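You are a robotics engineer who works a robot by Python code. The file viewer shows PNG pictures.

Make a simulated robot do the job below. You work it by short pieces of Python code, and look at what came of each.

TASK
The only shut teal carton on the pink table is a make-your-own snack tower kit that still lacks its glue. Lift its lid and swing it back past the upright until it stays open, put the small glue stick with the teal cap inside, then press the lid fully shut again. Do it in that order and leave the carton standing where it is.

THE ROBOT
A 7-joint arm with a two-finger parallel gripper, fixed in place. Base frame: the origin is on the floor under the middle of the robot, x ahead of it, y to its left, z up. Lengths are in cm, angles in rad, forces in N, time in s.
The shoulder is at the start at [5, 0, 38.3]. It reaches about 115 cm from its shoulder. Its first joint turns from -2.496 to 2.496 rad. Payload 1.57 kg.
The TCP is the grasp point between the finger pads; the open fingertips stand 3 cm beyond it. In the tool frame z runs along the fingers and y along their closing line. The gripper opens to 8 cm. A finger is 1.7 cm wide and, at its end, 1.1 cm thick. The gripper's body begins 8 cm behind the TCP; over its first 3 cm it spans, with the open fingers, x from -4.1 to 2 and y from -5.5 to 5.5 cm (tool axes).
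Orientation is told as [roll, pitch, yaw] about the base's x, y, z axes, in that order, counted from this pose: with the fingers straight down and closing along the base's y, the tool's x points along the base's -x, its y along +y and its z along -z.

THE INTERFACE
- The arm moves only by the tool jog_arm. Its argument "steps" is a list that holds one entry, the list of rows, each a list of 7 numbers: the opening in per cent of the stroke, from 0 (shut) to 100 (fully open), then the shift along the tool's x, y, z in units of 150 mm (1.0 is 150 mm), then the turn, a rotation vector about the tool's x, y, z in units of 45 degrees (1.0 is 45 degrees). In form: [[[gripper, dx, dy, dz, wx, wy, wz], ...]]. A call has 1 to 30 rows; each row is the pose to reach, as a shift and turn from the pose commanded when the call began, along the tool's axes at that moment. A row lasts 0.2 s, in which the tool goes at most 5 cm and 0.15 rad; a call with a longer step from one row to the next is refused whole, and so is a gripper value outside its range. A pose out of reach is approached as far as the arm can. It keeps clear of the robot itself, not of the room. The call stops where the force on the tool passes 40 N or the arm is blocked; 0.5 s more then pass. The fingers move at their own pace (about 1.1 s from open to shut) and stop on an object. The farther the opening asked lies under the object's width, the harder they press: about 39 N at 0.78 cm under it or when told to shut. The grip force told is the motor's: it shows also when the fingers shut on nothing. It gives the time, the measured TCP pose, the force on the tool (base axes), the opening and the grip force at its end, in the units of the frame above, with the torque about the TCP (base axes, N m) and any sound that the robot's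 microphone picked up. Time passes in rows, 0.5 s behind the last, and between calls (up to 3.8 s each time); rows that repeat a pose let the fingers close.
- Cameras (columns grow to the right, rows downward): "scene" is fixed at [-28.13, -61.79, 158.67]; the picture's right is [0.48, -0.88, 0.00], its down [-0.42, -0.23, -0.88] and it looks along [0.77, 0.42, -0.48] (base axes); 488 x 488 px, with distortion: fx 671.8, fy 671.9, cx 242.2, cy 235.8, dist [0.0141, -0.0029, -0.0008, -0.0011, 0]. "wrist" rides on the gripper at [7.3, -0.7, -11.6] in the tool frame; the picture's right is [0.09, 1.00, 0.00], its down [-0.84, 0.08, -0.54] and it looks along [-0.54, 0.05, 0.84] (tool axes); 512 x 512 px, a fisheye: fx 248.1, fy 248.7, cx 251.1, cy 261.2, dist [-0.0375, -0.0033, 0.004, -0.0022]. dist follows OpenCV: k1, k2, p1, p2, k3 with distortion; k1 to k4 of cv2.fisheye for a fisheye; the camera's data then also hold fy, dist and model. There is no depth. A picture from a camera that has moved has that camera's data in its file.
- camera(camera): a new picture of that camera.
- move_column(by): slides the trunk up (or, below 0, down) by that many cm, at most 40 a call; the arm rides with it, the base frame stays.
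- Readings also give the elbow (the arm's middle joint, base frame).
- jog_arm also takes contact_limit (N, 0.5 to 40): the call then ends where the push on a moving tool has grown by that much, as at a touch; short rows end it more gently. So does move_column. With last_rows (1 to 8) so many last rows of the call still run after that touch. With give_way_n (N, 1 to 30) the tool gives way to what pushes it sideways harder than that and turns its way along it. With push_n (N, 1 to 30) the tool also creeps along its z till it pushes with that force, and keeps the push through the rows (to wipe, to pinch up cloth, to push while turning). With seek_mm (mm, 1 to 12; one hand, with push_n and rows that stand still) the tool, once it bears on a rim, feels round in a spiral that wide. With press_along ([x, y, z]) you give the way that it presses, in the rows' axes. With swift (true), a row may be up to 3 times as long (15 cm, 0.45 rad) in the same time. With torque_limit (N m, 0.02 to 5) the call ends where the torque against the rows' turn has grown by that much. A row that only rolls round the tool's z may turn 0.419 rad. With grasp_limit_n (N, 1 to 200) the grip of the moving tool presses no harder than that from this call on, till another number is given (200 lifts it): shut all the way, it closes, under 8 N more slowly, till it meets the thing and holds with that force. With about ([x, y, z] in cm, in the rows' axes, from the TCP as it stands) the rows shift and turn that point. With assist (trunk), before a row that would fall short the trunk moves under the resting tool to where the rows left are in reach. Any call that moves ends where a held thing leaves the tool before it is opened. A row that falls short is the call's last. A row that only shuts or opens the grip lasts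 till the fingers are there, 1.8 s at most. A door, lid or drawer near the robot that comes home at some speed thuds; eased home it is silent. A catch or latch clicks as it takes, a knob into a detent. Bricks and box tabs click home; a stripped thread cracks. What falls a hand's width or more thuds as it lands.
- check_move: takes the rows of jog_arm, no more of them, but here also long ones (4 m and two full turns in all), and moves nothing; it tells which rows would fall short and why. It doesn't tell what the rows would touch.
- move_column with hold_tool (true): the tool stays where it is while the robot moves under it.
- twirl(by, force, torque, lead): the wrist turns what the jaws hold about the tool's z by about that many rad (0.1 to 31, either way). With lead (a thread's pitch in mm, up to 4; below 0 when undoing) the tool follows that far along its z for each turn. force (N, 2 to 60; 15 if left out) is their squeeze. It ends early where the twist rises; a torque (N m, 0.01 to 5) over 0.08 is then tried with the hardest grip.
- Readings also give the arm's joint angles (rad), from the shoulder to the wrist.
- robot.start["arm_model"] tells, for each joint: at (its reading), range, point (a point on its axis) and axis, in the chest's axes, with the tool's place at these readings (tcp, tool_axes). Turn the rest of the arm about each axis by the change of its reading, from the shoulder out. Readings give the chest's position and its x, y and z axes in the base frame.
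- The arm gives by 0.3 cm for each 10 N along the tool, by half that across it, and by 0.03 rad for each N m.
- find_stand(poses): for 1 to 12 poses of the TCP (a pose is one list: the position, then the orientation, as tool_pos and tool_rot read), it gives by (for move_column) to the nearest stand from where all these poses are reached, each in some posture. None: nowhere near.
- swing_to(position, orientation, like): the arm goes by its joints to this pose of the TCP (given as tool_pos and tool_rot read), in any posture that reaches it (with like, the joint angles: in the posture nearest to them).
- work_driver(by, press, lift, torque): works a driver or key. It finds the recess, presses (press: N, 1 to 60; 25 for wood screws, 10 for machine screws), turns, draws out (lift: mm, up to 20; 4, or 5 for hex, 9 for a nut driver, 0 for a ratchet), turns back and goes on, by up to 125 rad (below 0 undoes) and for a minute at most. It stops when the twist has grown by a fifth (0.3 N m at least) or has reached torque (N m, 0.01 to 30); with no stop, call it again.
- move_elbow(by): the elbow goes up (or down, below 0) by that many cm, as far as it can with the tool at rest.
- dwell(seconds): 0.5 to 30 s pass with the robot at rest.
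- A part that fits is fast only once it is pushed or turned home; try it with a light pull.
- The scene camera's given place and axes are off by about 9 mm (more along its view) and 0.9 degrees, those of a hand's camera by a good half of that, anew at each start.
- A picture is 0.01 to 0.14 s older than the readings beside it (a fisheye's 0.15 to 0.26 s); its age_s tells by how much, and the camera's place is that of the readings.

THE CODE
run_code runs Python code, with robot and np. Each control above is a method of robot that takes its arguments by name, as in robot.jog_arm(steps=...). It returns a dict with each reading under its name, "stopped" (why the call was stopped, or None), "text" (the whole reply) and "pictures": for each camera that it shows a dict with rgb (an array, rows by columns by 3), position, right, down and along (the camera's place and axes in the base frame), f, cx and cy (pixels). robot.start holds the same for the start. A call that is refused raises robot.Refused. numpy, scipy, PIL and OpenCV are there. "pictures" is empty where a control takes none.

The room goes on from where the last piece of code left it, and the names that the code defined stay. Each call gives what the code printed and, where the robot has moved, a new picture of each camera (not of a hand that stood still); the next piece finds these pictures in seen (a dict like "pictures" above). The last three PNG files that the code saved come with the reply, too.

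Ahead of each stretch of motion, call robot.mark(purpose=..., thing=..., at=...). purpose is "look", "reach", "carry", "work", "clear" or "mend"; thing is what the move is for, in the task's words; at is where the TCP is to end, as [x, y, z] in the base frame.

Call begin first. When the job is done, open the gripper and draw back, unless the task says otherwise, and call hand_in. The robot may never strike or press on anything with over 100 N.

Request:
begin()

```text
The code runs in /workdir/runs/start0.
t: 0.0
tool_pos: [52.97, 7.38, 73.85]
tool_rot: [-0.003, 0.002, 0.0]
force: [-0.9, -0.1, 0.0]
wrist_torque: [0.0, 0.02, 0.03]
finger_gap: 8.0
grip_force: 0.1
joint angles: [-0.007, 0.12, -0.07, 0.188, 0.145, 0.672, 0.119]
elbow: [29.44, 4.11, 96.67]
trunk travel left (down, up): [-10.3, 10.7]
chest position: [-0.03, 0.02, 46.75]
chest axes: [[1.0, 0.0, -0.0014], [0.0, 1.0, -0.0013], [0.0014, 0.0013, 1.0]]
at 0 s; pictures: scene, wrist
```

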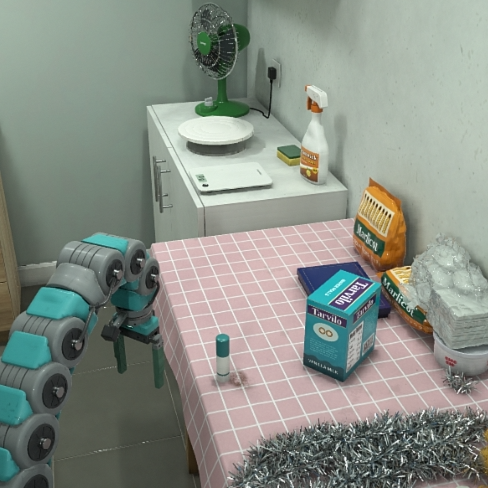

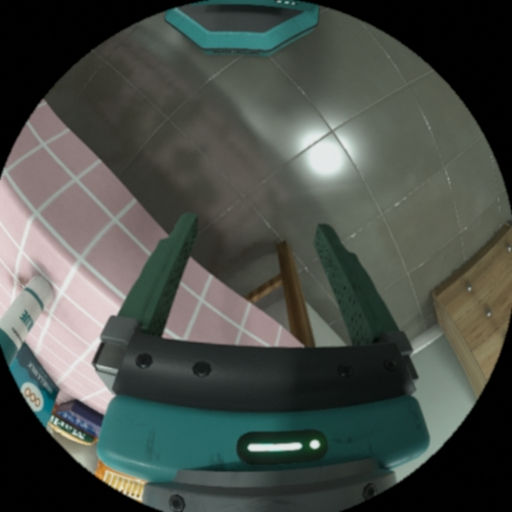

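```python
from PIL import Image
import cv2, os
s=robot.start
for k,v in s.items():
    if k!='pictures': print(k,':',v)
for n,p in s['pictures'].items():
    print(n,{k:v for k,v in p.items() if k!='rgb'})
def crop(p,x0,y0,x1,y1,sc,name):
    im=Image.fromarray(np.asarray(p['rgb']).astype(np.uint8)).crop((x0,y0,x1,y1)).resize((int((x1-x0)*sc),int((y1-y0)*sc)),Image.BICUBIC); im.save(name)
P=s['pictures']
crop(P['scene'],280,250,400,400,7,'a.png')
crop(P['scene'],0,0,488,488,2,'b.png')
crop(P['wrist'],0,0,512,512,2,'c.png')
print(os.getcwd())
```

```text
stopped : None
text : t: 0.0
tool_pos: [52.97, 7.38, 73.85]
tool_rot: [-0.003, 0.002, 0.0]
force: [-0.9, -0.1, 0.0]
wrist_torque: [0.0, 0.02, 0.03]
finger_gap: 8.0
grip_force: 0.1
joint angles: [-0.007, 0.12, -0.07, 0.188, 0.145, 0.672, 0.119]
elbow: [29.44, 4.11, 96.67]
trunk travel left (down, up): [-10.3, 10.7]
chest position: [-0.03, 0.02, 46.75]
chest axes: [[1.0, 0.0, -0.0014], [0.0, 1.0, -0.0013], [0.0014, 0.0013, 1.0]]
t : 0.0
tool_pos : [52.97, 7.38, 73.85]
tool_rot : [-0.003, 0.002, 0.0]
force : [-0.9, -0.1, 0.0]
wrist_torque : [0.0, 0.02, 0.03]
finger_gap : 8.0
grip_force : 0.1
joint angles : [-0.007, 0.12, -0.07, 0.188, 0.145, 0.672, 0.119]
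elbow : [29.44, 4.11, 96.67]
trunk travel left (down, up) : [-10.3, 10.7]
chest position : [-0.03, 0.02, 46.75]
chest axes : [[1.0, 0.0, -0.0014], [0.0, 1.0, -0.0013], [0.0014, 0.0013, 1.0]]
arm_model : {'at': [-0.00733, 0.1199, -0.06946, 0.18902, 0.14434, 0.67265, 0.11921], 'range': [[-2.46091, 2.46091], [-0.41888, 0.64577], [-0.62832, 0.62832], [-0.29671, 0.64577], [-2.86234, 2.86234], [-0.68068, 0.68068], [-3.00197, 3.00197]], 'point': [[4.94, -0.05, -8.47], [7.48, -0.06, 14.17], [12.52, 0.46, 27.64], [29.26, 4.29, 49.94], [35.7, 5.06, 53.07], [52.78, 7.11, 48.59], [52.79, 7.12, 42.59]], 'axis': [[0.0014, 0.0013, -1.0], [-0.022, 2.9999, 0.0039], [1.8729, 0.0146, -0.7016], [-0.2231, 3.9607, -0.513], [0.8946, 0.1066, 0.4339], [-0.357, 2.9787, 0.0043], [0.0017, 0.0016, -1.0]], 'slides': [False, False, False, False, False, False, False], 'tcp': [52.82, 7.15, 27.09], 'tool_axes': [[-1.0, -0.0001, -0.0017], [-0.0001, 1.0, 0.0016], [0.0017, 0.0016, -1.0]]}
scene {'position': array([-28.13, -61.79, 158.67]), 'right': array([ 0.4793, -0.8777,  0.    ]), 'down': array([-0.4224, -0.2307, -0.8765]), 'along': array([ 0.7693,  0.4201, -0.4813]), 'f': 671.8, 'cx': 242.2, 'cy': 235.8, 'fy': 671.9, 'dist': array([ 0.0141, -0.0029, -0.0008, -0.0011,  0.    ]), 'model': 'radial', 'age_s': 0.057}
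wrist {'position': array([45.66,  6.68, 85.38]), 'right': array([-0.0929,  0.9956, -0.0014]), 'down': array([0.8376, 0.0789, 0.5406]), 'along': array([ 0.5383,  0.049 , -0.8412]), 'f': 248.1, 'cx': 251.1, 'cy': 261.2, 'fy': 248.7, 'dist': array([-0.0375, -0.0033,  0.004 , -0.0022]), 'model': 'fisheye', 'age_s': 0.185}
/workdir/runs/start0
at 0 s; pictures: a.png, b.png, c.png
```

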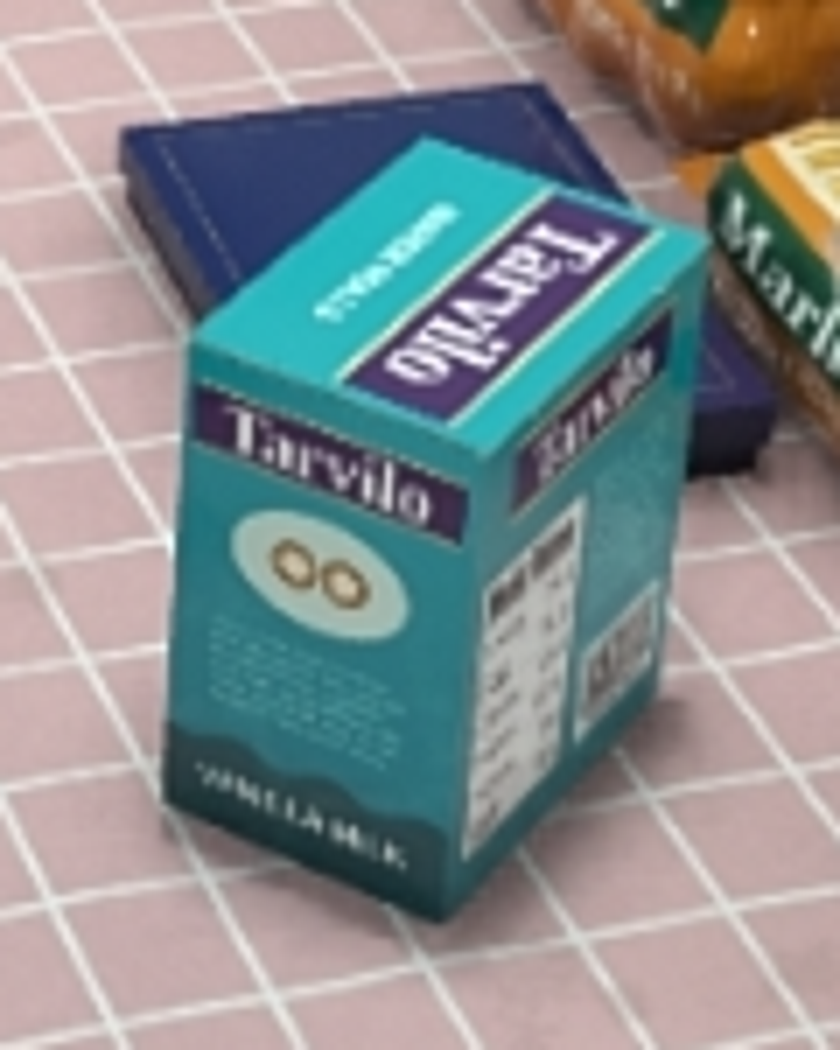

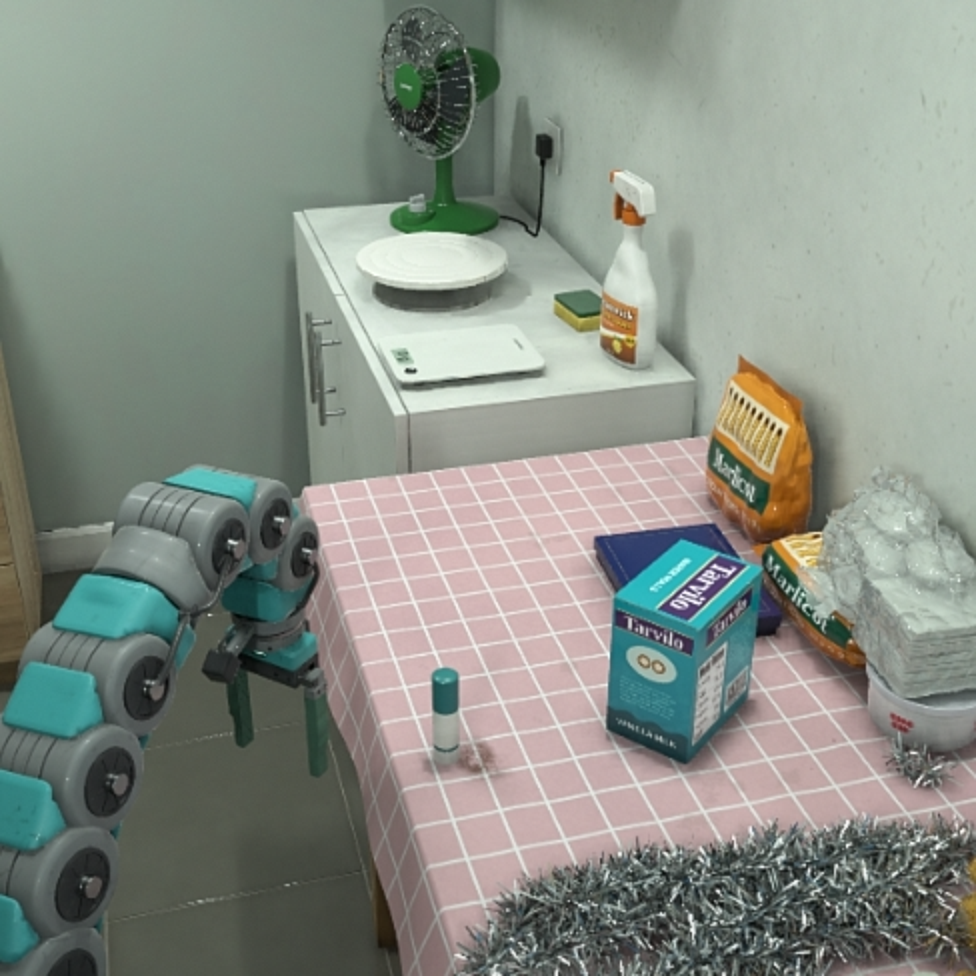

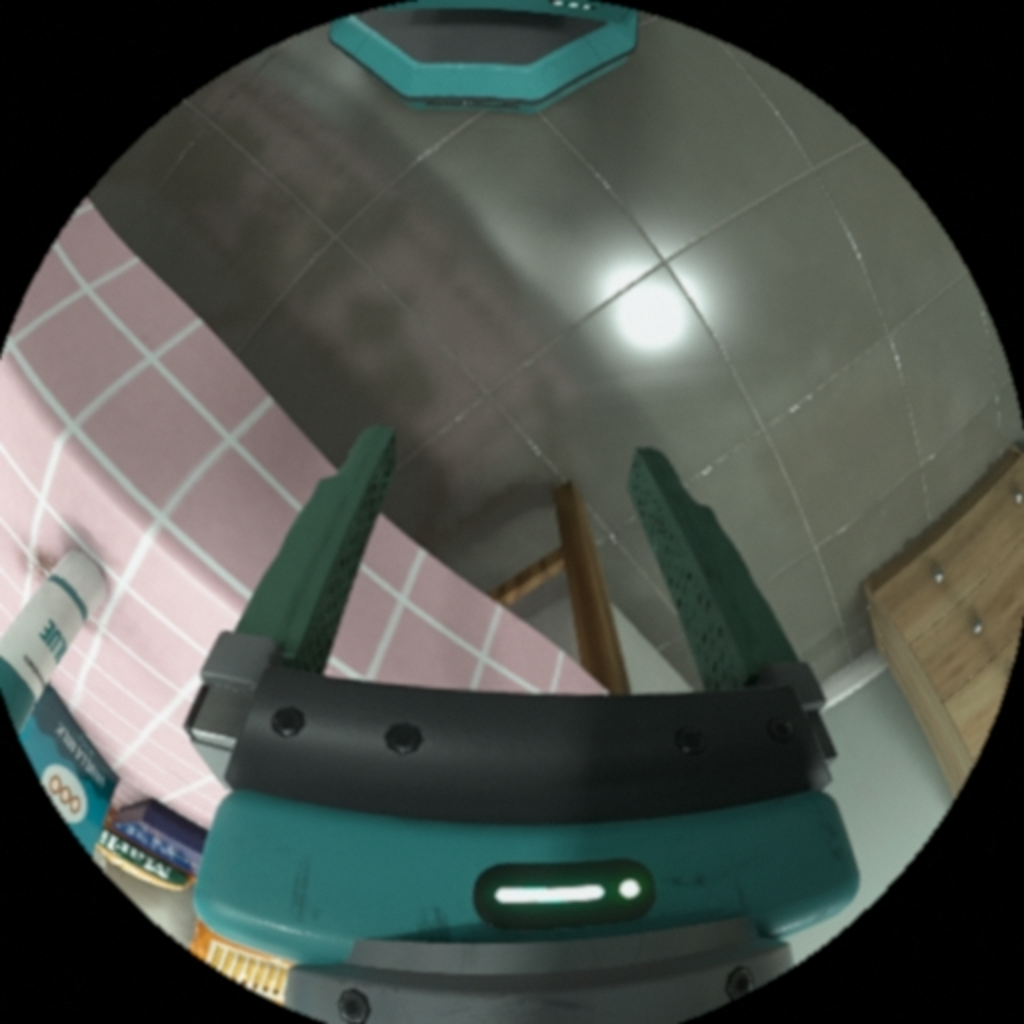

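```python
from scipy.spatial.transform import Rotation as Rot
from scipy.optimize import least_squares
np.set_printoptions(precision=3,suppress=True)
def Kof(p): return np.array([[p['f'],0,p['cx']],[0,p.get('fy',p['f']),p['cy']],[0,0,1.]])
def camR(p): return np.array([p['right'],p['down'],p['along']]).T
def ray(p,u,v):
    pts=np.array([[[u,v]]],float)
    if p['model']=='fisheye':
        x=(u-p['cx'])/p['f']; y=(v-p['cy'])/p['fy']; td=np.hypot(x,y); k=p['dist']; t=td
        for i in range(30):
            g=t*(1+k[0]*t**2+k[1]*t**4+k[2]*t**6+k[3]*t**8)-td
            dg=1+3*k[0]*t**2+5*k[1]*t**4+7*k[2]*t**6+9*k[3]*t**8
            t-=g/dg
        d=np.array([np.sin(t)*x/td,np.sin(t)*y/td,np.cos(t)])
    else:
        q=cv2.undistortPoints(pts,Kof(p),np.array(p['dist'],float))[0,0]; d=np.array([q[0],q[1],1.])
    d=camR(p)@d
    return np.array(p['position'],float),d/np.linalg.norm(d)
def proj(p,X):
    X=np.atleast_2d(np.array(X,float)); c=(X-p['position'])@camR(p)
    if p['model']=='fisheye':
        r=np.hypot(c[:,0],c[:,1]); t=np.arctan2(r,c[:,2]); k=p['dist']
        td=t*(1+k[0]*t**2+k[1]*t**4+k[2]*t**6+k[3]*t**8)
        return np.c_[p['cx']+p['f']*td*c[:,0]/r,p['cy']+p['fy']*td*c[:,1]/r]
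    return cv2.projectPoints(c,np.zeros(3),np.zeros(3),Kof(p),np.array(p['dist'],float))[0][:,0]
def onz(p,u,v,z):
    o,d=ray(p,u,v); return o+d*(z-o[2])/d[2]
def tri(*obs):
    A=np.zeros((3,3));b=np.zeros(3);rs=[ray(*o) for o in obs]
    for o,d in rs:
        M=np.eye(3)-np.outer(d,d);A+=M;b+=M@o
    X=np.linalg.solve(A,b)
    return X,[round(float(np.linalg.norm(np.cross(X-o,d))),2) for o,d in rs]
S0=P['scene'];W0=P['wrist']
print('glue base',tri((S0,222.5,380),(W0,43,287)))
print('carton bottom-left corner',tri((S0,303.3,365),(W0,59.5,388)))
print('carton bottom-near corner',tri((S0,343,381.5),(W0,25,342)))
print('fingers',proj(S0,[[52.97,7.38+4.5,70.85],[52.97,7.38-4.5,70.85]]))
print('fingers',proj(W0,[[52.97,7.38+4.5,70.85],[52.97,7.38-4.5,70.85]]))
crop(W0,0,250,150,470,5,'a.png')
crop(S0,90,310,260,410,6,'b.png')
```

```text
glue base (array([ 57.517, -10.908,  73.04 ]), [0.44, 0.44])
carton bottom-left corner (array([ 74.163, -19.876,  72.683]), [3.92, 3.92])
carton bottom-near corner (array([ 73.465, -29.487,  69.907]), [1.69, 1.69])
fingers [[114.245 363.35 ]
 [150.91  377.569]]
fingers [[317.421 241.752]
 [184.358 230.597]]
at 0 s; pictures: a.png, b.png
```

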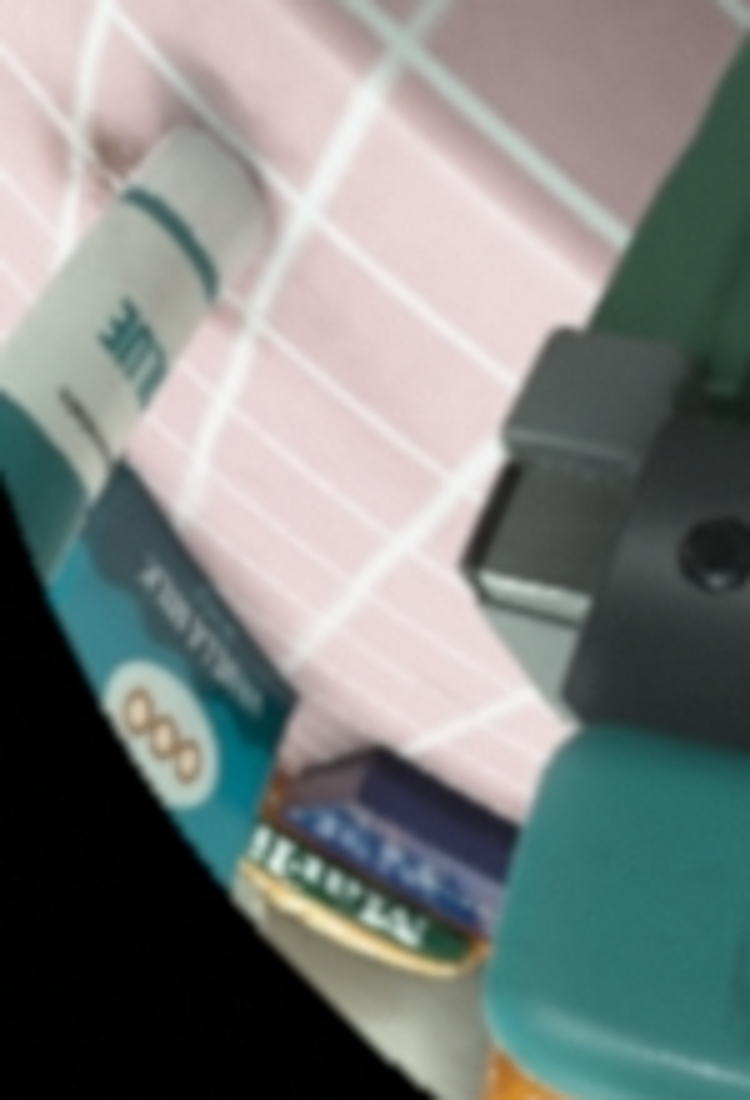

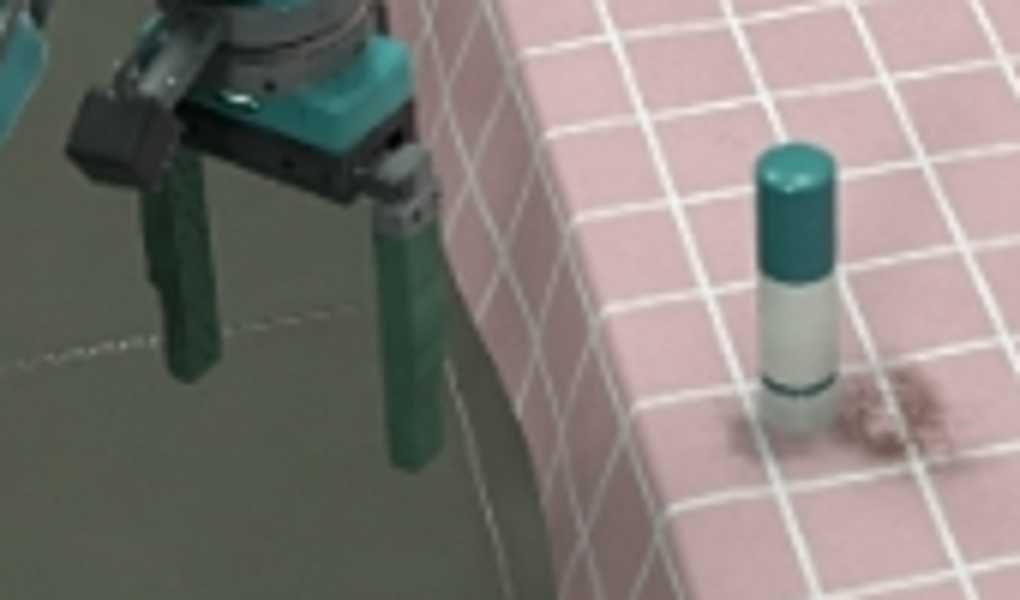

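```python
def adj(p,rv,dt=(0,0,0)):
    q=dict(p);R=Rot.from_rotvec(rv).as_matrix()
    for k in('right','down','along'): q[k]=R@np.array(p[k])
    q['position']=np.array(p['position'])+np.array(dt);return q
def boxc(b):
    cx,cy,z0,L,Wd,H,a=b
    u=np.array([np.cos(a),np.sin(a),0]);v=np.array([-np.sin(a),np.cos(a),0]);c=np.array([cx,cy,z0])
    return {(i,j,k):c+i*L/2*u+j*Wd/2*v+np.array([0,0,k*H]) for i in(-1,1) for j in(-1,1) for k in(0,1)}
def c7(x,y): return (280+x/7-.5,250+y/7-.5)
sobs={(-1,1,1):c7(190,340),(1,1,1):c7(425,137),(1,-1,1):c7(712,235),(-1,-1,1):c7(480,455),(-1,1,0):c7(163,803),(-1,-1,0):c7(443,922),(1,-1,0):c7(660,703)}
wobs={(-1,1,0):(125/5-.5,250+460/5-.5),(1,1,0):(298/5-.5,250+695/5-.5)}
def res(x):
    S=adj(S0,x[7:10],x[10:13]);W=adj(W0,x[13:16]);B=boxc(x[:7]);r=[]
    for k,o in sobs.items(): r+=list((proj(S,B[k])[0]-o)/0.5)
    for k,o in wobs.items(): r+=list((proj(W,B[k])[0]-o)/1)
    r+=list(((proj(S,[[52.97,7.38+4.55,70.85],[52.97,7.38-4.55,70.85]])-[[121.5,371],[158.7,386]])/1).ravel())
    g=np.array([x[16],x[17],x[2]])
    r+=list((proj(S,g)[0]-[222.3,378.5])/1)+list((proj(W,g)[0]-[40,286])/3)
    r+=list(x[7:10]/0.012)+list(x[10:13]/0.7)+list(x[13:16]/0.008)
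    return np.array(r)
o=least_squares(res,np.r_[72,-27,73,14,9,14,0,np.zeros(9),57,-10]);print(o.x,np.round(o.fun,1))
for k,v in boxc(o.x[:7]).items(): print(k,v)
Sc=adj(S0,o.x[7:10],o.x[10:13])
for n,uv in dict(tfl=(151,243),tfr=(352,218),tn=(222,470),bookl=(297,268)).items(): print(n,onz(Sc,*uv,o.x[2]))
```

```text
[ 73.712 -26.21   74.789  12.704   8.802  15.471  -0.13    0.008  -0.009
   0.011  -0.082   0.169  -0.081  -0.006  -0.006  -0.003  56.638  -9.503] [-0.8 -0.5  0.4  0.5 -0.5  0.7  1.  -0.7  0.2  0.4 -0.3  2.1 -0.2 -2.5
  0.9  1.3 -1.6 -0.9  0.3 -0.2  0.1 -0.6 -0.   0.5  0.3  0.4  0.7 -0.8
  0.9 -0.1  0.2 -0.1 -0.8 -0.8 -0.4]
(-1, -1, 0) [ 66.842 -29.748  74.789]
(-1, -1, 1) [ 66.842 -29.748  90.26 ]
(-1, 1, 0) [ 67.986 -21.021  74.789]
(-1, 1, 1) [ 67.986 -21.021  90.26 ]
(1, -1, 0) [ 79.438 -31.399  74.789]
(1, -1, 1) [ 79.438 -31.399  90.26 ]
(1, 1, 0) [ 80.582 -22.672  74.789]
(1, 1, 1) [ 80.582 -22.672  90.26 ]
tfl [93.751 34.156 74.789]
tfr [132.745  -6.227  74.789]
tn [ 37.626 -20.786  74.789]
bookl [100.676  -4.405  74.789]
at 0 s; pictures: none, as the robot has not moved
```

```python
def avg(cam,n=6):
    ps=[robot.camera(camera=cam)['pictures'][cam] for i in range(n)]
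    q=dict(ps[-1]);q['rgb']=np.mean([np.asarray(p['rgb'],float) for p in ps],0);return q
SA=avg('scene',6)
def crop(p,x0,y0,x1,y1,sc,name,gain=1.0):
    im=Image.fromarray(np.clip(np.asarray(p['rgb'],float)*gain,0,255).astype(np.uint8)).crop((x0,y0,x1,y1)).resize((int((x1-x0)*sc),int((y1-y0)*sc)),Image.LANCZOS); im.save(name)
crop(SA,298,262,388,332,12,'a.png')
r=robot.camera(camera='scene');print(r['text'])
print([m for m in dir(robot) if not m.startswith('_')])
```

```text
taken
['Refused', 'start']
at 0 s; pictures: a.png
```

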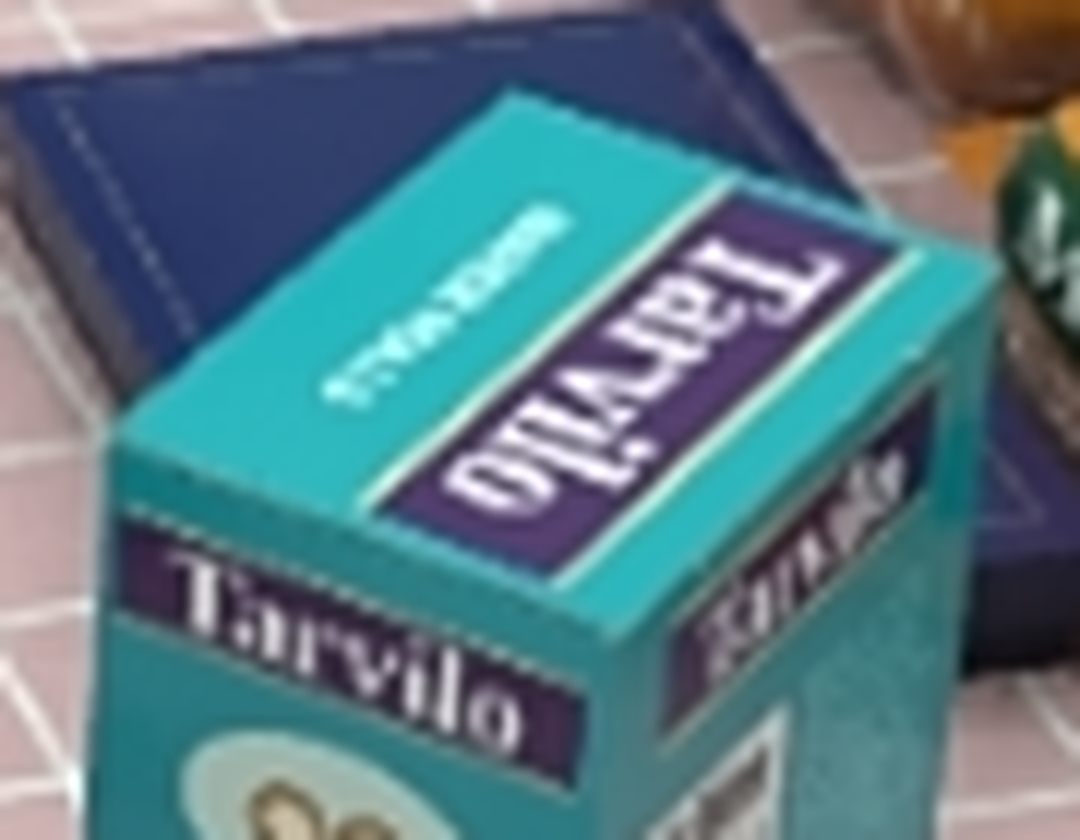

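```python
R0=np.diag([-1.,1,-1])
def Rof(rpy): return Rot.from_euler('xyz',rpy).as_matrix()@R0
def rpyof(R): return Rot.from_matrix(R@R0.T).as_euler('xyz')
def Rt(yaw,tilt): # tilt (deg) from straight down toward heading yaw (deg); camera on the side behind/below
    return Rot.from_euler('z',yaw,degrees=True).as_matrix()@Rot.from_euler('y',-tilt,degrees=True).as_matrix()@R0
st=dict(p=np.array(s['tool_pos']),R=Rof(s['tool_rot']),g=100.,last=s)
def row(p,R,g):
    d=st['R'].T@(np.array(p)-st['p'])/15; w=Rot.from_matrix(st['R'].T@R).as_rotvec()/(np.pi/4)
    return [float(g)]+[float(a) for a in d]+[float(a) for a in w]
def chk(poses):
    r=robot.check_move(steps=[[row(p,R,g) for p,R,g in poses]]);return r['text']
yaw=-97.5
for tilt in(30,45,60,75,90):
    R=Rt(yaw,tilt)
    print(tilt,R[:,2],chk([([60,5,90],Rt(-40,tilt/2),50),([75.8,-10,91],R,0),([74.6,-19,90],R,0)]))
for tilt in(0,15,30,45,60,75,90):
    for p in([74.6,-19,90],[73.5,-26,104],[73,-38,100],[56.6,-9.5,85]):
        print(tilt,p,robot.find_stand(poses=[list(p)+list(map(float,rpyof(Rt(yaw,tilt))))])['text'])
```

```text
30 [-0.065 -0.496 -0.866] would fall short: row 1, 2, 3 (row 1: joint 6 at its end (1 is at the shoulder); short by 15.9 cm and 0.663 rad; no clear posture reaches the last pose from here; with assist the robot looks for a place from which the rows are in reach)
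45 [-0.092 -0.701 -0.707] would fall short: row 1, 2, 3 (row 1: joint 6 at its end (1 is at the shoulder); short by 14.6 cm and 0.646 rad; no clear posture reaches the last pose from here; with assist the robot looks for a place from which the rows are in reach)
60 [-0.113 -0.859 -0.5  ] would fall short: row 1, 2, 3 (row 1: joint 6 at its end (1 is at the shoulder); short by 9.4 cm and 0.454 rad; no clear posture reaches the last pose from here; it does with the tool turned by [-0.384, -0.14, 0.314] rad about the base axes; with assist the robot looks for a place from which the rows are in reach)
75 [-0.126 -0.958 -0.259] would fall short: row 2, 3 (row 2: joint 6 at its end (1 is at the shoulder); short by 18.6 cm and 1.012 rad; no clear posture reaches the last pose from here; it does with the tool turned by [-0.017, -0.14, 0.506] rad about the base axes; with assist the robot looks for a place from which the rows are in reach)
90 [-0.131 -0.991 -0.   ] would fall short: row 2, 3 (row 2: joint 6 at its end (1 is at the shoulder); short by 10.9 cm and 0.646 rad; no clear posture reaches the last pose from here; it does with the tool turned by [0.0, 0.0, 0.262] rad about the base axes; with assist the robot looks for a place from which the rows are in reach)
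0 [74.6, -19, 90] by: None
0 [73.5, -26, 104] by: None
0 [73, -38, 100] by: None
0 [56.6, -9.5, 85] by: None
15 [74.6, -19, 90] by: None
15 [73.5, -26, 104] by: None
15 [73, -38, 100] by: None
15 [56.6, -9.5, 85] by: None
30 [74.6, -19, 90] by: None
30 [73.5, -26, 104] by: None
30 [73, -38, 100] by: None
30 [56.6, -9.5, 85] by: None
45 [74.6, -19, 90] by: None
45 [73.5, -26, 104] by: None
45 [73, -38, 100] by: None
45 [56.6, -9.5, 85] by: 10.0
60 [74.6, -19, 90] by: None
60 [73.5, -26, 104] by: None
60 [73, -38, 100] by: None
60 [56.6, -9.5, 85] by: 10.0
75 [74.6, -19, 90] by: None
75 [73.5, -26, 104] by: None
75 [73, -38, 100] by: None
75 [56.6, -9.5, 85] by: 10.0
solution.py:74: UserWarning: Gimbal lock detected. Setting third angle to zero since it is not possible to uniquely determine all angles.
90 [74.6, -19, 90] by: None
90 [73.5, -26, 104] by: None
90 [73, -38, 100] by: None
90 [56.6, -9.5, 85] by: 0.0
at 0 s; pictures: scene, wrist
```

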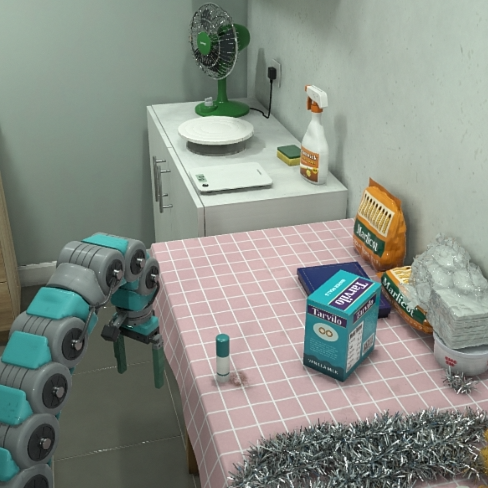

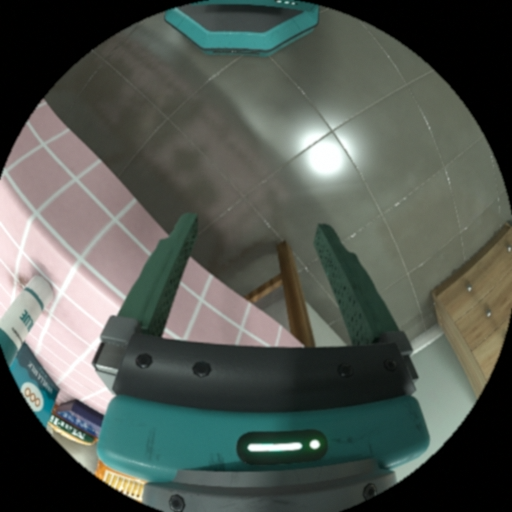

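```python
import warnings; warnings.filterwarnings('ignore')
AM=s['arm_model'];q0=np.array(AM['at']);RNG=np.array(AM['range']);PT=np.array(AM['point']);AX=np.array(AM['axis'])
CH=np.array(s['chest position']);CR=np.array(s['chest axes']).T
def fk(q,h=0):
    R=np.eye(3);t=np.zeros(3);pts=[]
    for i in range(7):
        pts.append(R@PT[i]+t)
        Ri=Rot.from_rotvec(AX[i]*(q[i]-q0[i])).as_matrix()
        t=t+R@(PT[i]-Ri@PT[i]);R=R@Ri
    p=R@np.array(AM['tcp'])+t;Rr=R@np.array(AM['tool_axes']).T
    c=CH+[0,0,h]
    return CR@p+c,CR@Rr,np.array(pts)@CR.T+c
print(fk(q0))
def fs(p,R): 
    r=robot.find_stand(poses=[list(map(float,p))+list(map(float,rpyof(R)))]);return r['by']
import time;t0=time.time()
for p in([74.6,-19,90],[73.5,-26,92],[73.5,-26,102],[72,-35,98],[56.6,-9.5,83]):
    print(p)
    for yw in(10,-20,-45,-60,-75,-97.5):
        print('  yaw',yw,[(t,fs(p,Rt(yw,t))) for t in(0,15,30,45,60,75,89,105)])
print(time.time()-t0)
```

```text
(array([52.828,  7.205, 73.757]), array([[-1., -0.,  0.],
       [-0.,  1.,  0.],
       [-0.,  0., -1.]]), array([[ 4.898, -0.041, 38.273],
       [ 7.47 , -0.022, 60.91 ],
       [12.529,  0.516, 74.372],
       [29.3  ,  4.375, 96.643],
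       [35.744,  5.149, 99.763],
       [52.818,  7.193, 95.257],
       [52.82 ,  7.195, 89.257]]))
[74.6, -19, 90]
  yaw 10 [(0, None), (15, None), (30, None), (45, 10.0), (60, 10.0), (75, 10.0), (89, 0.0), (105, 0.0)]
  yaw -20 [(0, None), (15, None), (30, None), (45, 10.0), (60, 10.0), (75, 10.0), (89, 0.0), (105, 0.0)]
  yaw -45 [(0, None), (15, None), (30, None), (45, 10.0), (60, 10.0), (75, 10.0), (89, 0.0), (105, 0.0)]
  yaw -60 [(0, None), (15, None), (30, None), (45, 10.0), (60, 10.0), (75, 10.0), (89, 10.0), (105, 0.0)]
  yaw -75 [(0, None), (15, None), (30, None), (45, None), (60, 10.0), (75, 10.0), (89, 10.0), (105, 10.0)]
  yaw -97.5 [(0, None), (15, None), (30, None), (45, None), (60, None), (75, None), (89, None), (105, 10.0)]
[73.5, -26, 92]
  yaw 10 [(0, None), (15, None), (30, None), (45, 10.0), (60, 10.0), (75, 10.0), (89, 10.0), (105, 0.0)]
  yaw -20 [(0, None), (15, None), (30, None), (45, 10.0), (60, 10.0), (75, 10.0), (89, 0.0), (105, 0.0)]
  yaw -45 [(0, None), (15, None), (30, None), (45, 10.0), (60, 10.0), (75, 10.0), (89, 10.0), (105, 0.0)]
  yaw -60 [(0, None), (15, None), (30, None), (45, None), (60, 10.0), (75, 10.0), (89, 10.0), (105, 10.0)]
  yaw -75 [(0, None), (15, None), (30, None), (45, None), (60, 10.0), (75, 10.0), (89, 10.0), (105, 10.0)]
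  yaw -97.5 [(0, None), (15, None), (30, None), (45, None), (60, None), (75, None), (89, None), (105, 10.0)]
[73.5, -26, 102]
  yaw 10 [(0, None), (15, None), (30, None), (45, None), (60, 10.0), (75, 10.0), (89, 10.0), (105, 10.0)]
  yaw -20 [(0, None), (15, None), (30, None), (45, None), (60, 10.0), (75, 10.0), (89, 10.0), (105, 10.0)]
  yaw -45 [(0, None), (15, None), (30, None), (45, None), (60, 10.0), (75, 10.0), (89, 10.0), (105, 10.0)]
  yaw -60 [(0, None), (15, None), (30, None), (45, None), (60, None), (75, 10.0), (89, 10.0), (105, 10.0)]
  yaw -75 [(0, None), (15, None), (30, None), (45, None), (60, None), (75, None), (89, 10.0), (105, 10.0)]
  yaw -97.5 [(0, None), (15, None), (30, None), (45, None), (60, None), (75, None), (89, None), (105, None)]
[72, -35, 98]
  yaw 10 [(0, None), (15, None), (30, None), (45, None), (60, None), (75, 10.0), (89, 10.0), (105, 10.0)]
  yaw -20 [(0, None), (15, None), (30, None), (45, None), (60, 10.0), (75, 10.0), (89, 10.0), (105, 10.0)]
  yaw -45 [(0, None), (15, None), (30, None), (45, None), (60, 10.0), (75, 10.0), (89, 10.0), (105, 10.0)]
  yaw -60 [(0, None), (15, None), (30, None), (45, None), (60, 10.0), (75, 10.0), (89, 10.0), (105, 10.0)]
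  yaw -75 [(0, None), (15, None), (30, None), (45, None), (60, None), (75, 10.0), (89, 10.0), (105, 10.0)]
  yaw -97.5 [(0, None), (15, None), (30, None), (45, None), (60, None), (75, None), (89, None), (105, 10.0)]
[56.6, -9.5, 83]
  yaw 10 [(0, None), (15, 10.0), (30, 10.0), (45, 0.0), (60, 0.0), (75, 0.0), (89, 0.0), (105, 0.0)]
  yaw -20 [(0, None), (15, 10.0), (30, 10.0), (45, 0.0), (60, 0.0), (75, -10.0), (89, 0.0), (105, -10.0)]
  yaw -45 [(0, None), (15, 10.0), (30, 10.0), (45, 0.0), (60, 0.0), (75, 0.0), (89, 0.0), (105, 0.0)]
  yaw -60 [(0, None), (15, 10.0), (30, 10.0), (45, 0.0), (60, 0.0), (75, 0.0), (89, 0.0), (105, 0.0)]
  yaw -75 [(0, None), (15, 10.0), (30, 10.0), (45, 10.0), (60, 0.0), (75, 0.0), (89, 0.0), (105, 0.0)]
  yaw -97.5 [(0, None), (15, 10.0), (30, 10.0), (45, 10.0), (60, 10.0), (75, 0.0), (89, 0.0), (105, 0.0)]
29.844961404800415
at 0 s; pictures: scene, wrist
```

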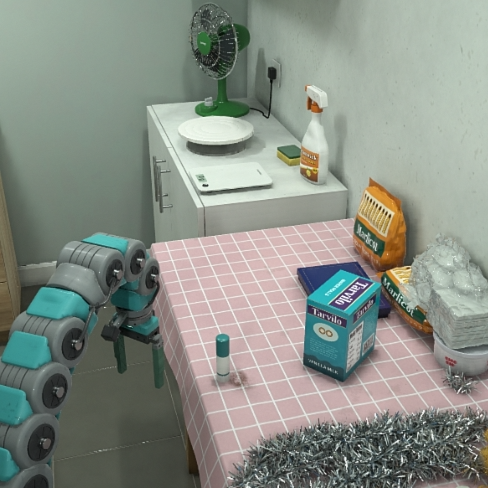

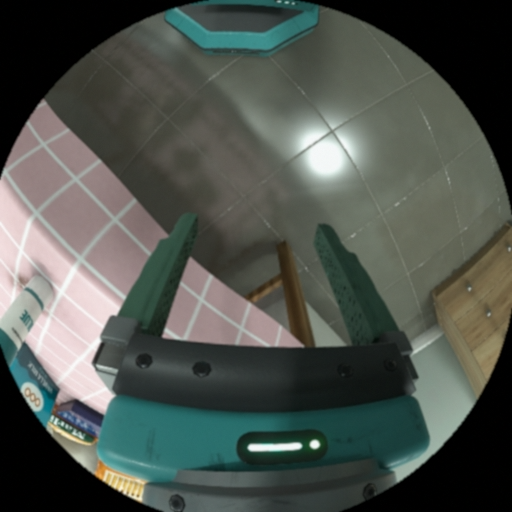

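```python
from scipy.spatial.transform import Slerp
def upd(r,show=True):
    st['p']=np.array(r['tool_pos']);st['R']=Rof(r['tool_rot']);st['last']=r
    if show: print(r['text'])
    return r
def path(wps,dp=3.0,da=0.12,ease=True,gfrac=None):
    # wps: list of (p,R,g); returns dense poses
    Ps=[st['p']]+[np.array(w[0],float) for w in wps];Rs=[st['R']]+[w[1] for w in wps];Gs=[st['g']]+[w[2] for w in wps]
    c=[0]
    for i in range(1,len(Ps)):
        c.append(c[-1]+max(np.linalg.norm(Ps[i]-Ps[i-1])/dp,Rot.from_matrix(Rs[i-1].T@Rs[i]).magnitude()/da,1e-3))
    c=np.array(c);n=int(np.ceil(c[-1]))
    w=np.ones(n)
    if ease: w=np.r_[0.35,0.7,np.ones(max(n-2,0)),0.7,0.35]
    t=np.minimum(np.cumsum(w)/w.sum()*c[-1],c[-1])
    sl=Slerp(c,Rot.from_matrix(Rs));Ps=np.array(Ps)
    return [(np.array([np.interp(a,c,Ps[:,k]) for k in range(3)]),sl(a).as_matrix(),float(np.interp(a,c,Gs))) for a in t]
def run(poses,show=True,**kw):
    r=robot.jog_arm(steps=[[row(*q) for q in poses]],**kw);st['g']=poses[-1][2]
    return upd(r,show)
robot.mark(purpose='reach',thing="the teal carton's lid",at=[69,-10,94])
r=upd(robot.move_column(by=10.6))
```

```text
t: 1.8
tool_pos: [53.08, 7.36, 84.3]
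tool_rot: [-0.003, 0.002, 0.0]
force: [-0.5, 0.1, 0.1]
wrist_torque: [0.01, 0.01, 0.01]
finger_gap: 8.0
grip_force: 0.0
joint angles: [-0.009, 0.12, -0.07, 0.188, 0.143, 0.674, 0.12]
elbow: [29.26, 4.46, 107.44]
trunk travel left (down, up): [-20.9, 0.1]
chest position: [0.04, 0.18, 57.34]
chest axes: [[1.0, 0.0, -0.0015], [0.0, 1.0, -0.0013], [0.0015, 0.0013, 1.0]]
at 2 s; pictures: scene, wrist
```

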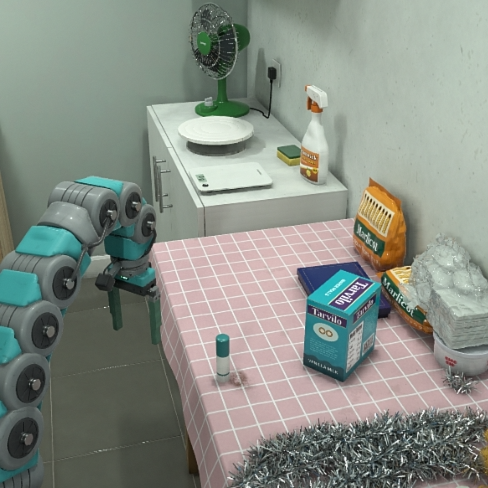

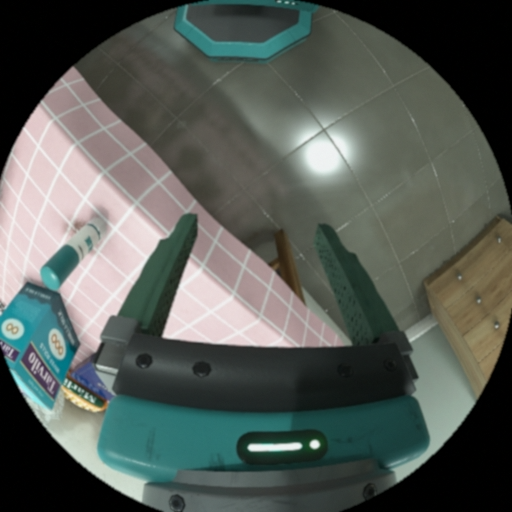

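```python
W1=avg('wrist',4);S1=seen['scene'];T1=(st['p'].copy(),st['R'].copy())
crop(W1,0,200,130,430,6,'a.png')
Image.open('a.png').rotate(-125,expand=True,resample=Image.BICUBIC).save('a.png')
def ik(p,R,qi,h=10.6):
    def f(q):
        pp,RR,_=fk(q,h);return np.r_[pp-p,20*Rot.from_matrix(RR.T@R).as_rotvec(),0.05*(q-qi)]
    o=least_squares(f,np.clip(qi,RNG[:,0]+1e-4,RNG[:,1]-1e-4),bounds=(RNG[:,0],RNG[:,1]));return o.x,np.linalg.norm(o.fun[:6])
ps=path([([69,-9,94],Rt(-60,75),100)],dp=3.5,da=0.13)
print(len(ps),chk(ps))
q=np.array(st['last']['joint angles'])
for p,R,g in ps:
    q,e=ik(p,R,q);print(p,q,round(e,2),'cam',p+R@[7.3,-.7,-11.6],'w',fk(q,10.6)[2][5])
```

```text
15 every row is in reach
[53.505  6.923 84.559] [-0.001  0.12  -0.078  0.186  0.135  0.668  0.14 ] 0.0 cam [45.854  6.643 95.948] w [ 52.871   7.379 106.045]
[54.356  6.049 85.077] [ 0.016  0.115 -0.093  0.187  0.117  0.651  0.174] 0.0 cam [46.005  6.553 95.956] w [ 52.408   7.346 106.45 ]
[55.571  4.8   85.818] [ 0.041  0.108 -0.115  0.189  0.092  0.627  0.228] 0.0 cam [46.348  6.442 95.846] w [ 51.838   7.391 106.832]
[56.787  3.551 86.558] [ 0.067  0.103 -0.14   0.19   0.068  0.603  0.286] 0.0 cam [46.85   6.338 95.605] w [ 51.402   7.528 106.99 ]
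[58.002  2.302 87.299] [ 0.094  0.098 -0.167  0.192  0.044  0.579  0.352] 0.0 cam [47.524  6.222 95.248] w [ 51.124   7.735 106.931]
[59.217  1.053 88.039] [ 0.124  0.095 -0.196  0.192  0.02   0.557  0.424] 0.0 cam [48.377  6.076 94.793] w [ 51.028   7.991 106.669]
[60.432 -0.196 88.78 ] [ 0.156  0.094 -0.228  0.192 -0.006  0.536  0.504] 0.0 cam [49.415  5.885 94.256] w [ 51.133   8.271 106.218]
[61.648 -1.444 89.52 ] [ 0.192  0.093 -0.262  0.189 -0.034  0.518  0.593] 0.0 cam [50.641  5.632 93.659] w [ 51.458   8.553 105.598]
[62.863 -2.693 90.261] [ 0.232  0.094 -0.299  0.183 -0.065  0.504  0.69 ] 0.0 cam [52.055  5.3   93.021] w [ 52.015   8.813 104.828]
[64.078 -3.942 91.001] [ 0.278  0.097 -0.338  0.175 -0.101  0.495  0.794] 0.0 cam [53.652  4.877 92.364] w [ 52.816   9.027 103.932]
[65.293 -5.191 91.742] [ 0.329  0.102 -0.378  0.161 -0.144  0.493  0.904] 0.0 cam [55.429  4.35  91.71 ] w [ 53.865   9.173 102.937]
[66.509 -6.44  92.482] [ 0.386  0.109 -0.418  0.142 -0.197  0.499  1.015] 0.0 cam [57.375  3.707 91.08 ] w [ 55.166   9.23  101.867]
[67.724 -7.689 93.223] [ 0.449  0.121 -0.457  0.116 -0.266  0.515  1.121] 0.0 cam [59.481  2.939 90.495] w [ 56.718   9.177 100.751]
[68.575 -8.563 93.741] [ 0.497  0.134 -0.482  0.091 -0.329  0.534  1.186] 0.0 cam [61.041  2.323 90.123] w [57.951  9.065 99.958]
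[69. -9. 94.] [ 0.523  0.142 -0.494  0.076 -0.368  0.546  1.213] 0.0 cam [61.847  1.99  89.951] w [58.611  8.983 99.562]
at 2 s; pictures: scene, wrist, a.png
```

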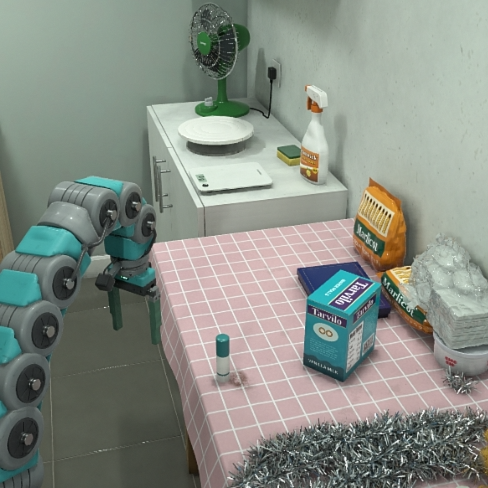

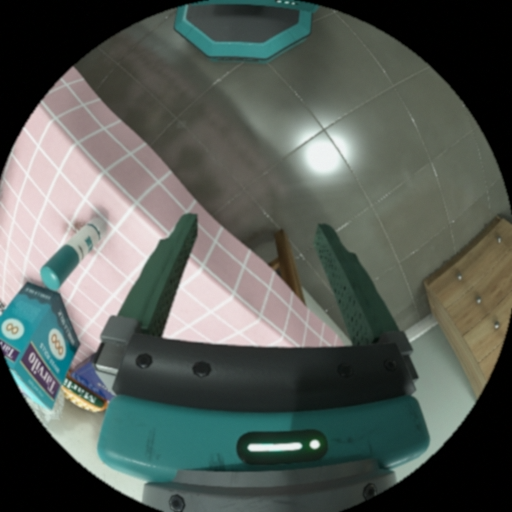

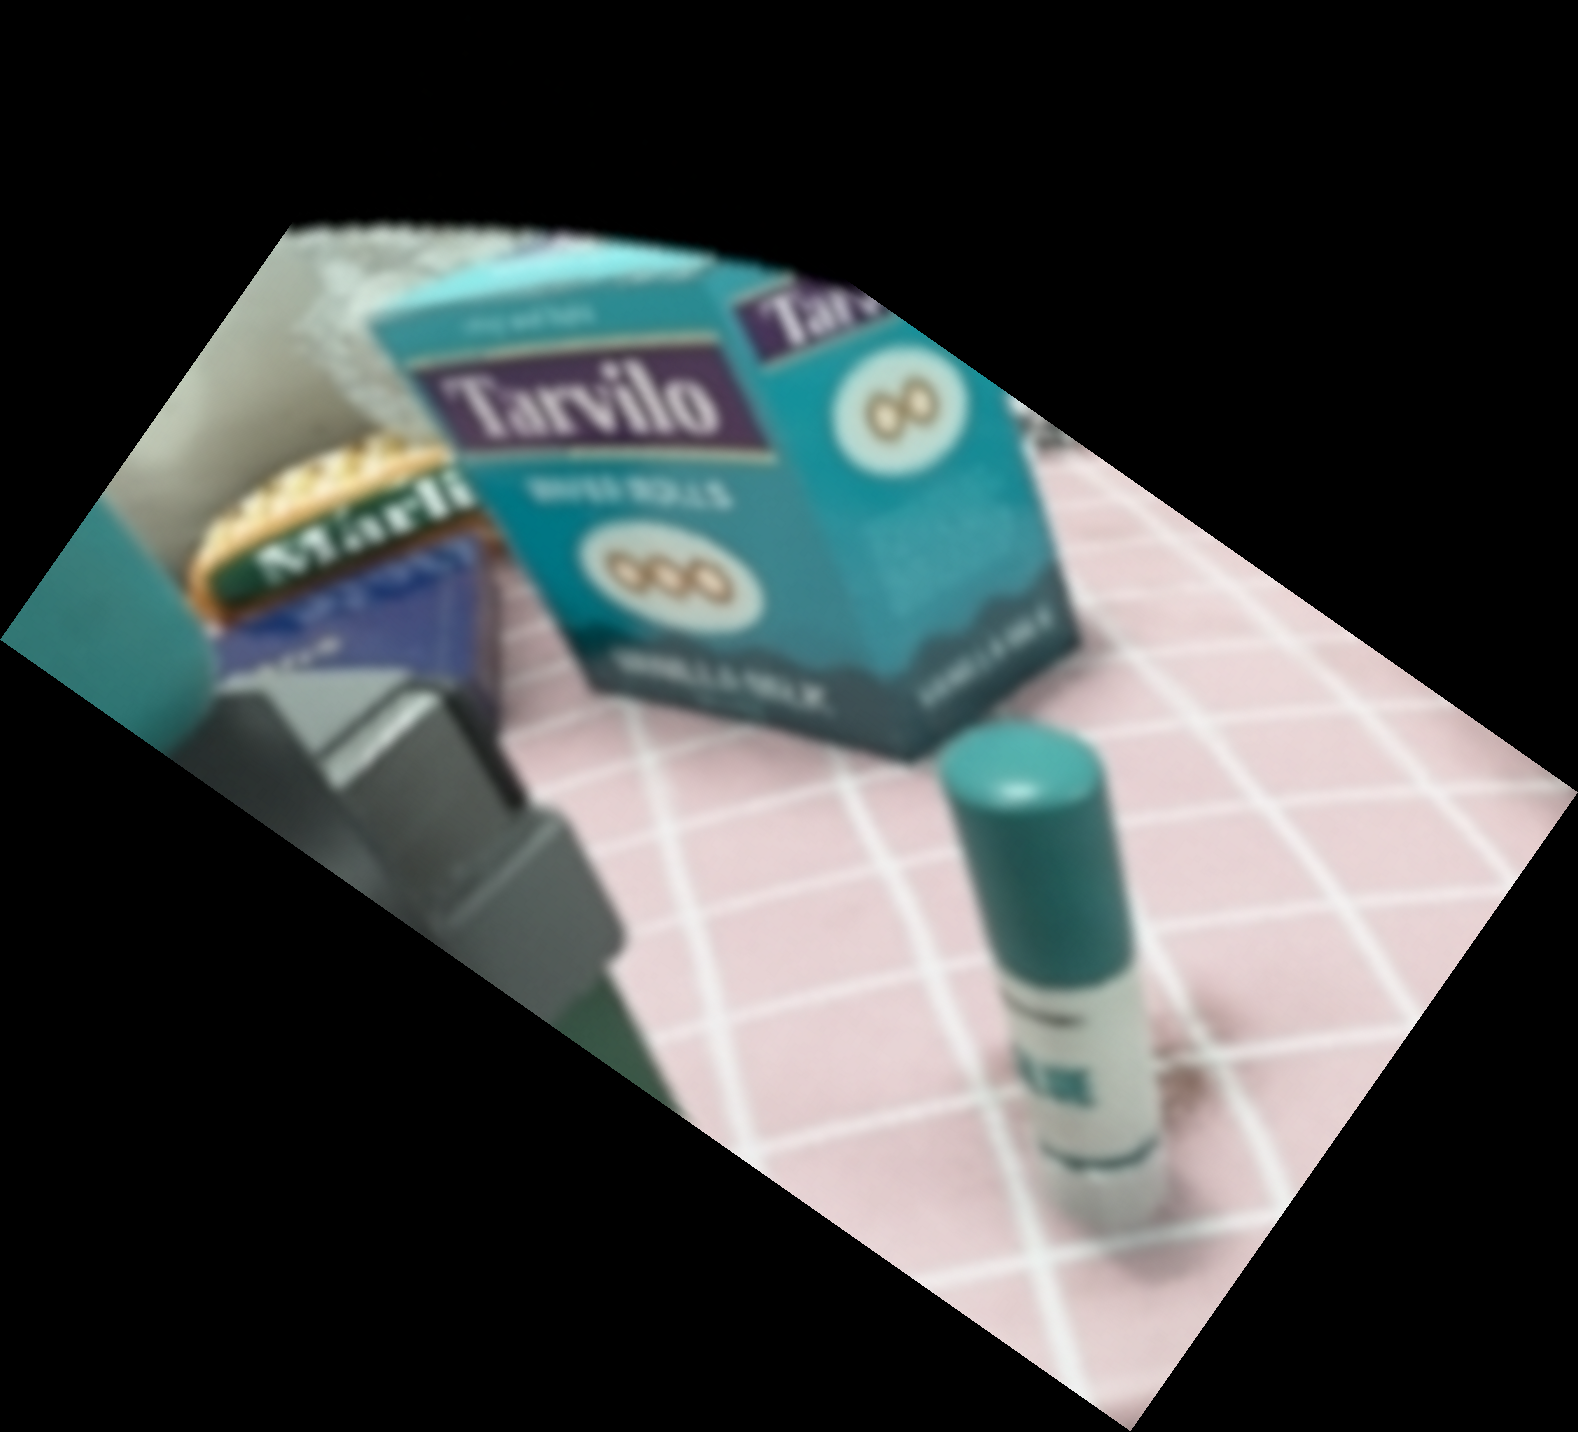

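```python
def virt(p,target,fov=30,N=900,name='a.png',gain=1.0,up=(0,0,1),lines=None):
    a=np.array(target,float)-p['position'];a/=np.linalg.norm(a)
    r=np.cross(a,up);r/=np.linalg.norm(r);d=np.cross(a,r);f=N/2/np.tan(np.radians(fov/2))
    u,v=np.meshgrid(np.arange(N),np.arange(N))
    D=((u-N/2)/f)[...,None]*r+((v-N/2)/f)[...,None]*d+a
    uv=proj(p,p['position']+D.reshape(-1,3)).reshape(N,N,2).astype(np.float32)
    im=cv2.remap(np.asarray(p['rgb'],np.float32),uv[...,0],uv[...,1],cv2.INTER_LANCZOS4)
    V=dict(position=np.array(p['position']),right=r,down=d,along=a,f=f,fy=f,cx=N/2,cy=N/2,dist=np.zeros(5),model='radial',rgb=im,src=p,uv=uv)
    out=np.ascontiguousarray(np.clip(im*gain,0,255).astype(np.uint8))
    if lines is not None:
        for A,B in lines:
            e=proj(V,[A,B]);cv2.line(out,tuple(np.round(e[0]).astype(int).tolist()),tuple(np.round(e[1]).astype(int).tolist()),(255,0,0),1,cv2.LINE_AA)
    if name: Image.fromarray(out).save(name)
    return V
V1=virt(W1,[73,-25,84],36,name='a.png')
VS=virt(SA,[73.7,-26.2,83],11,N=1100,name='b.png')
```

```text
at 2 s; pictures: a.png, b.png
```

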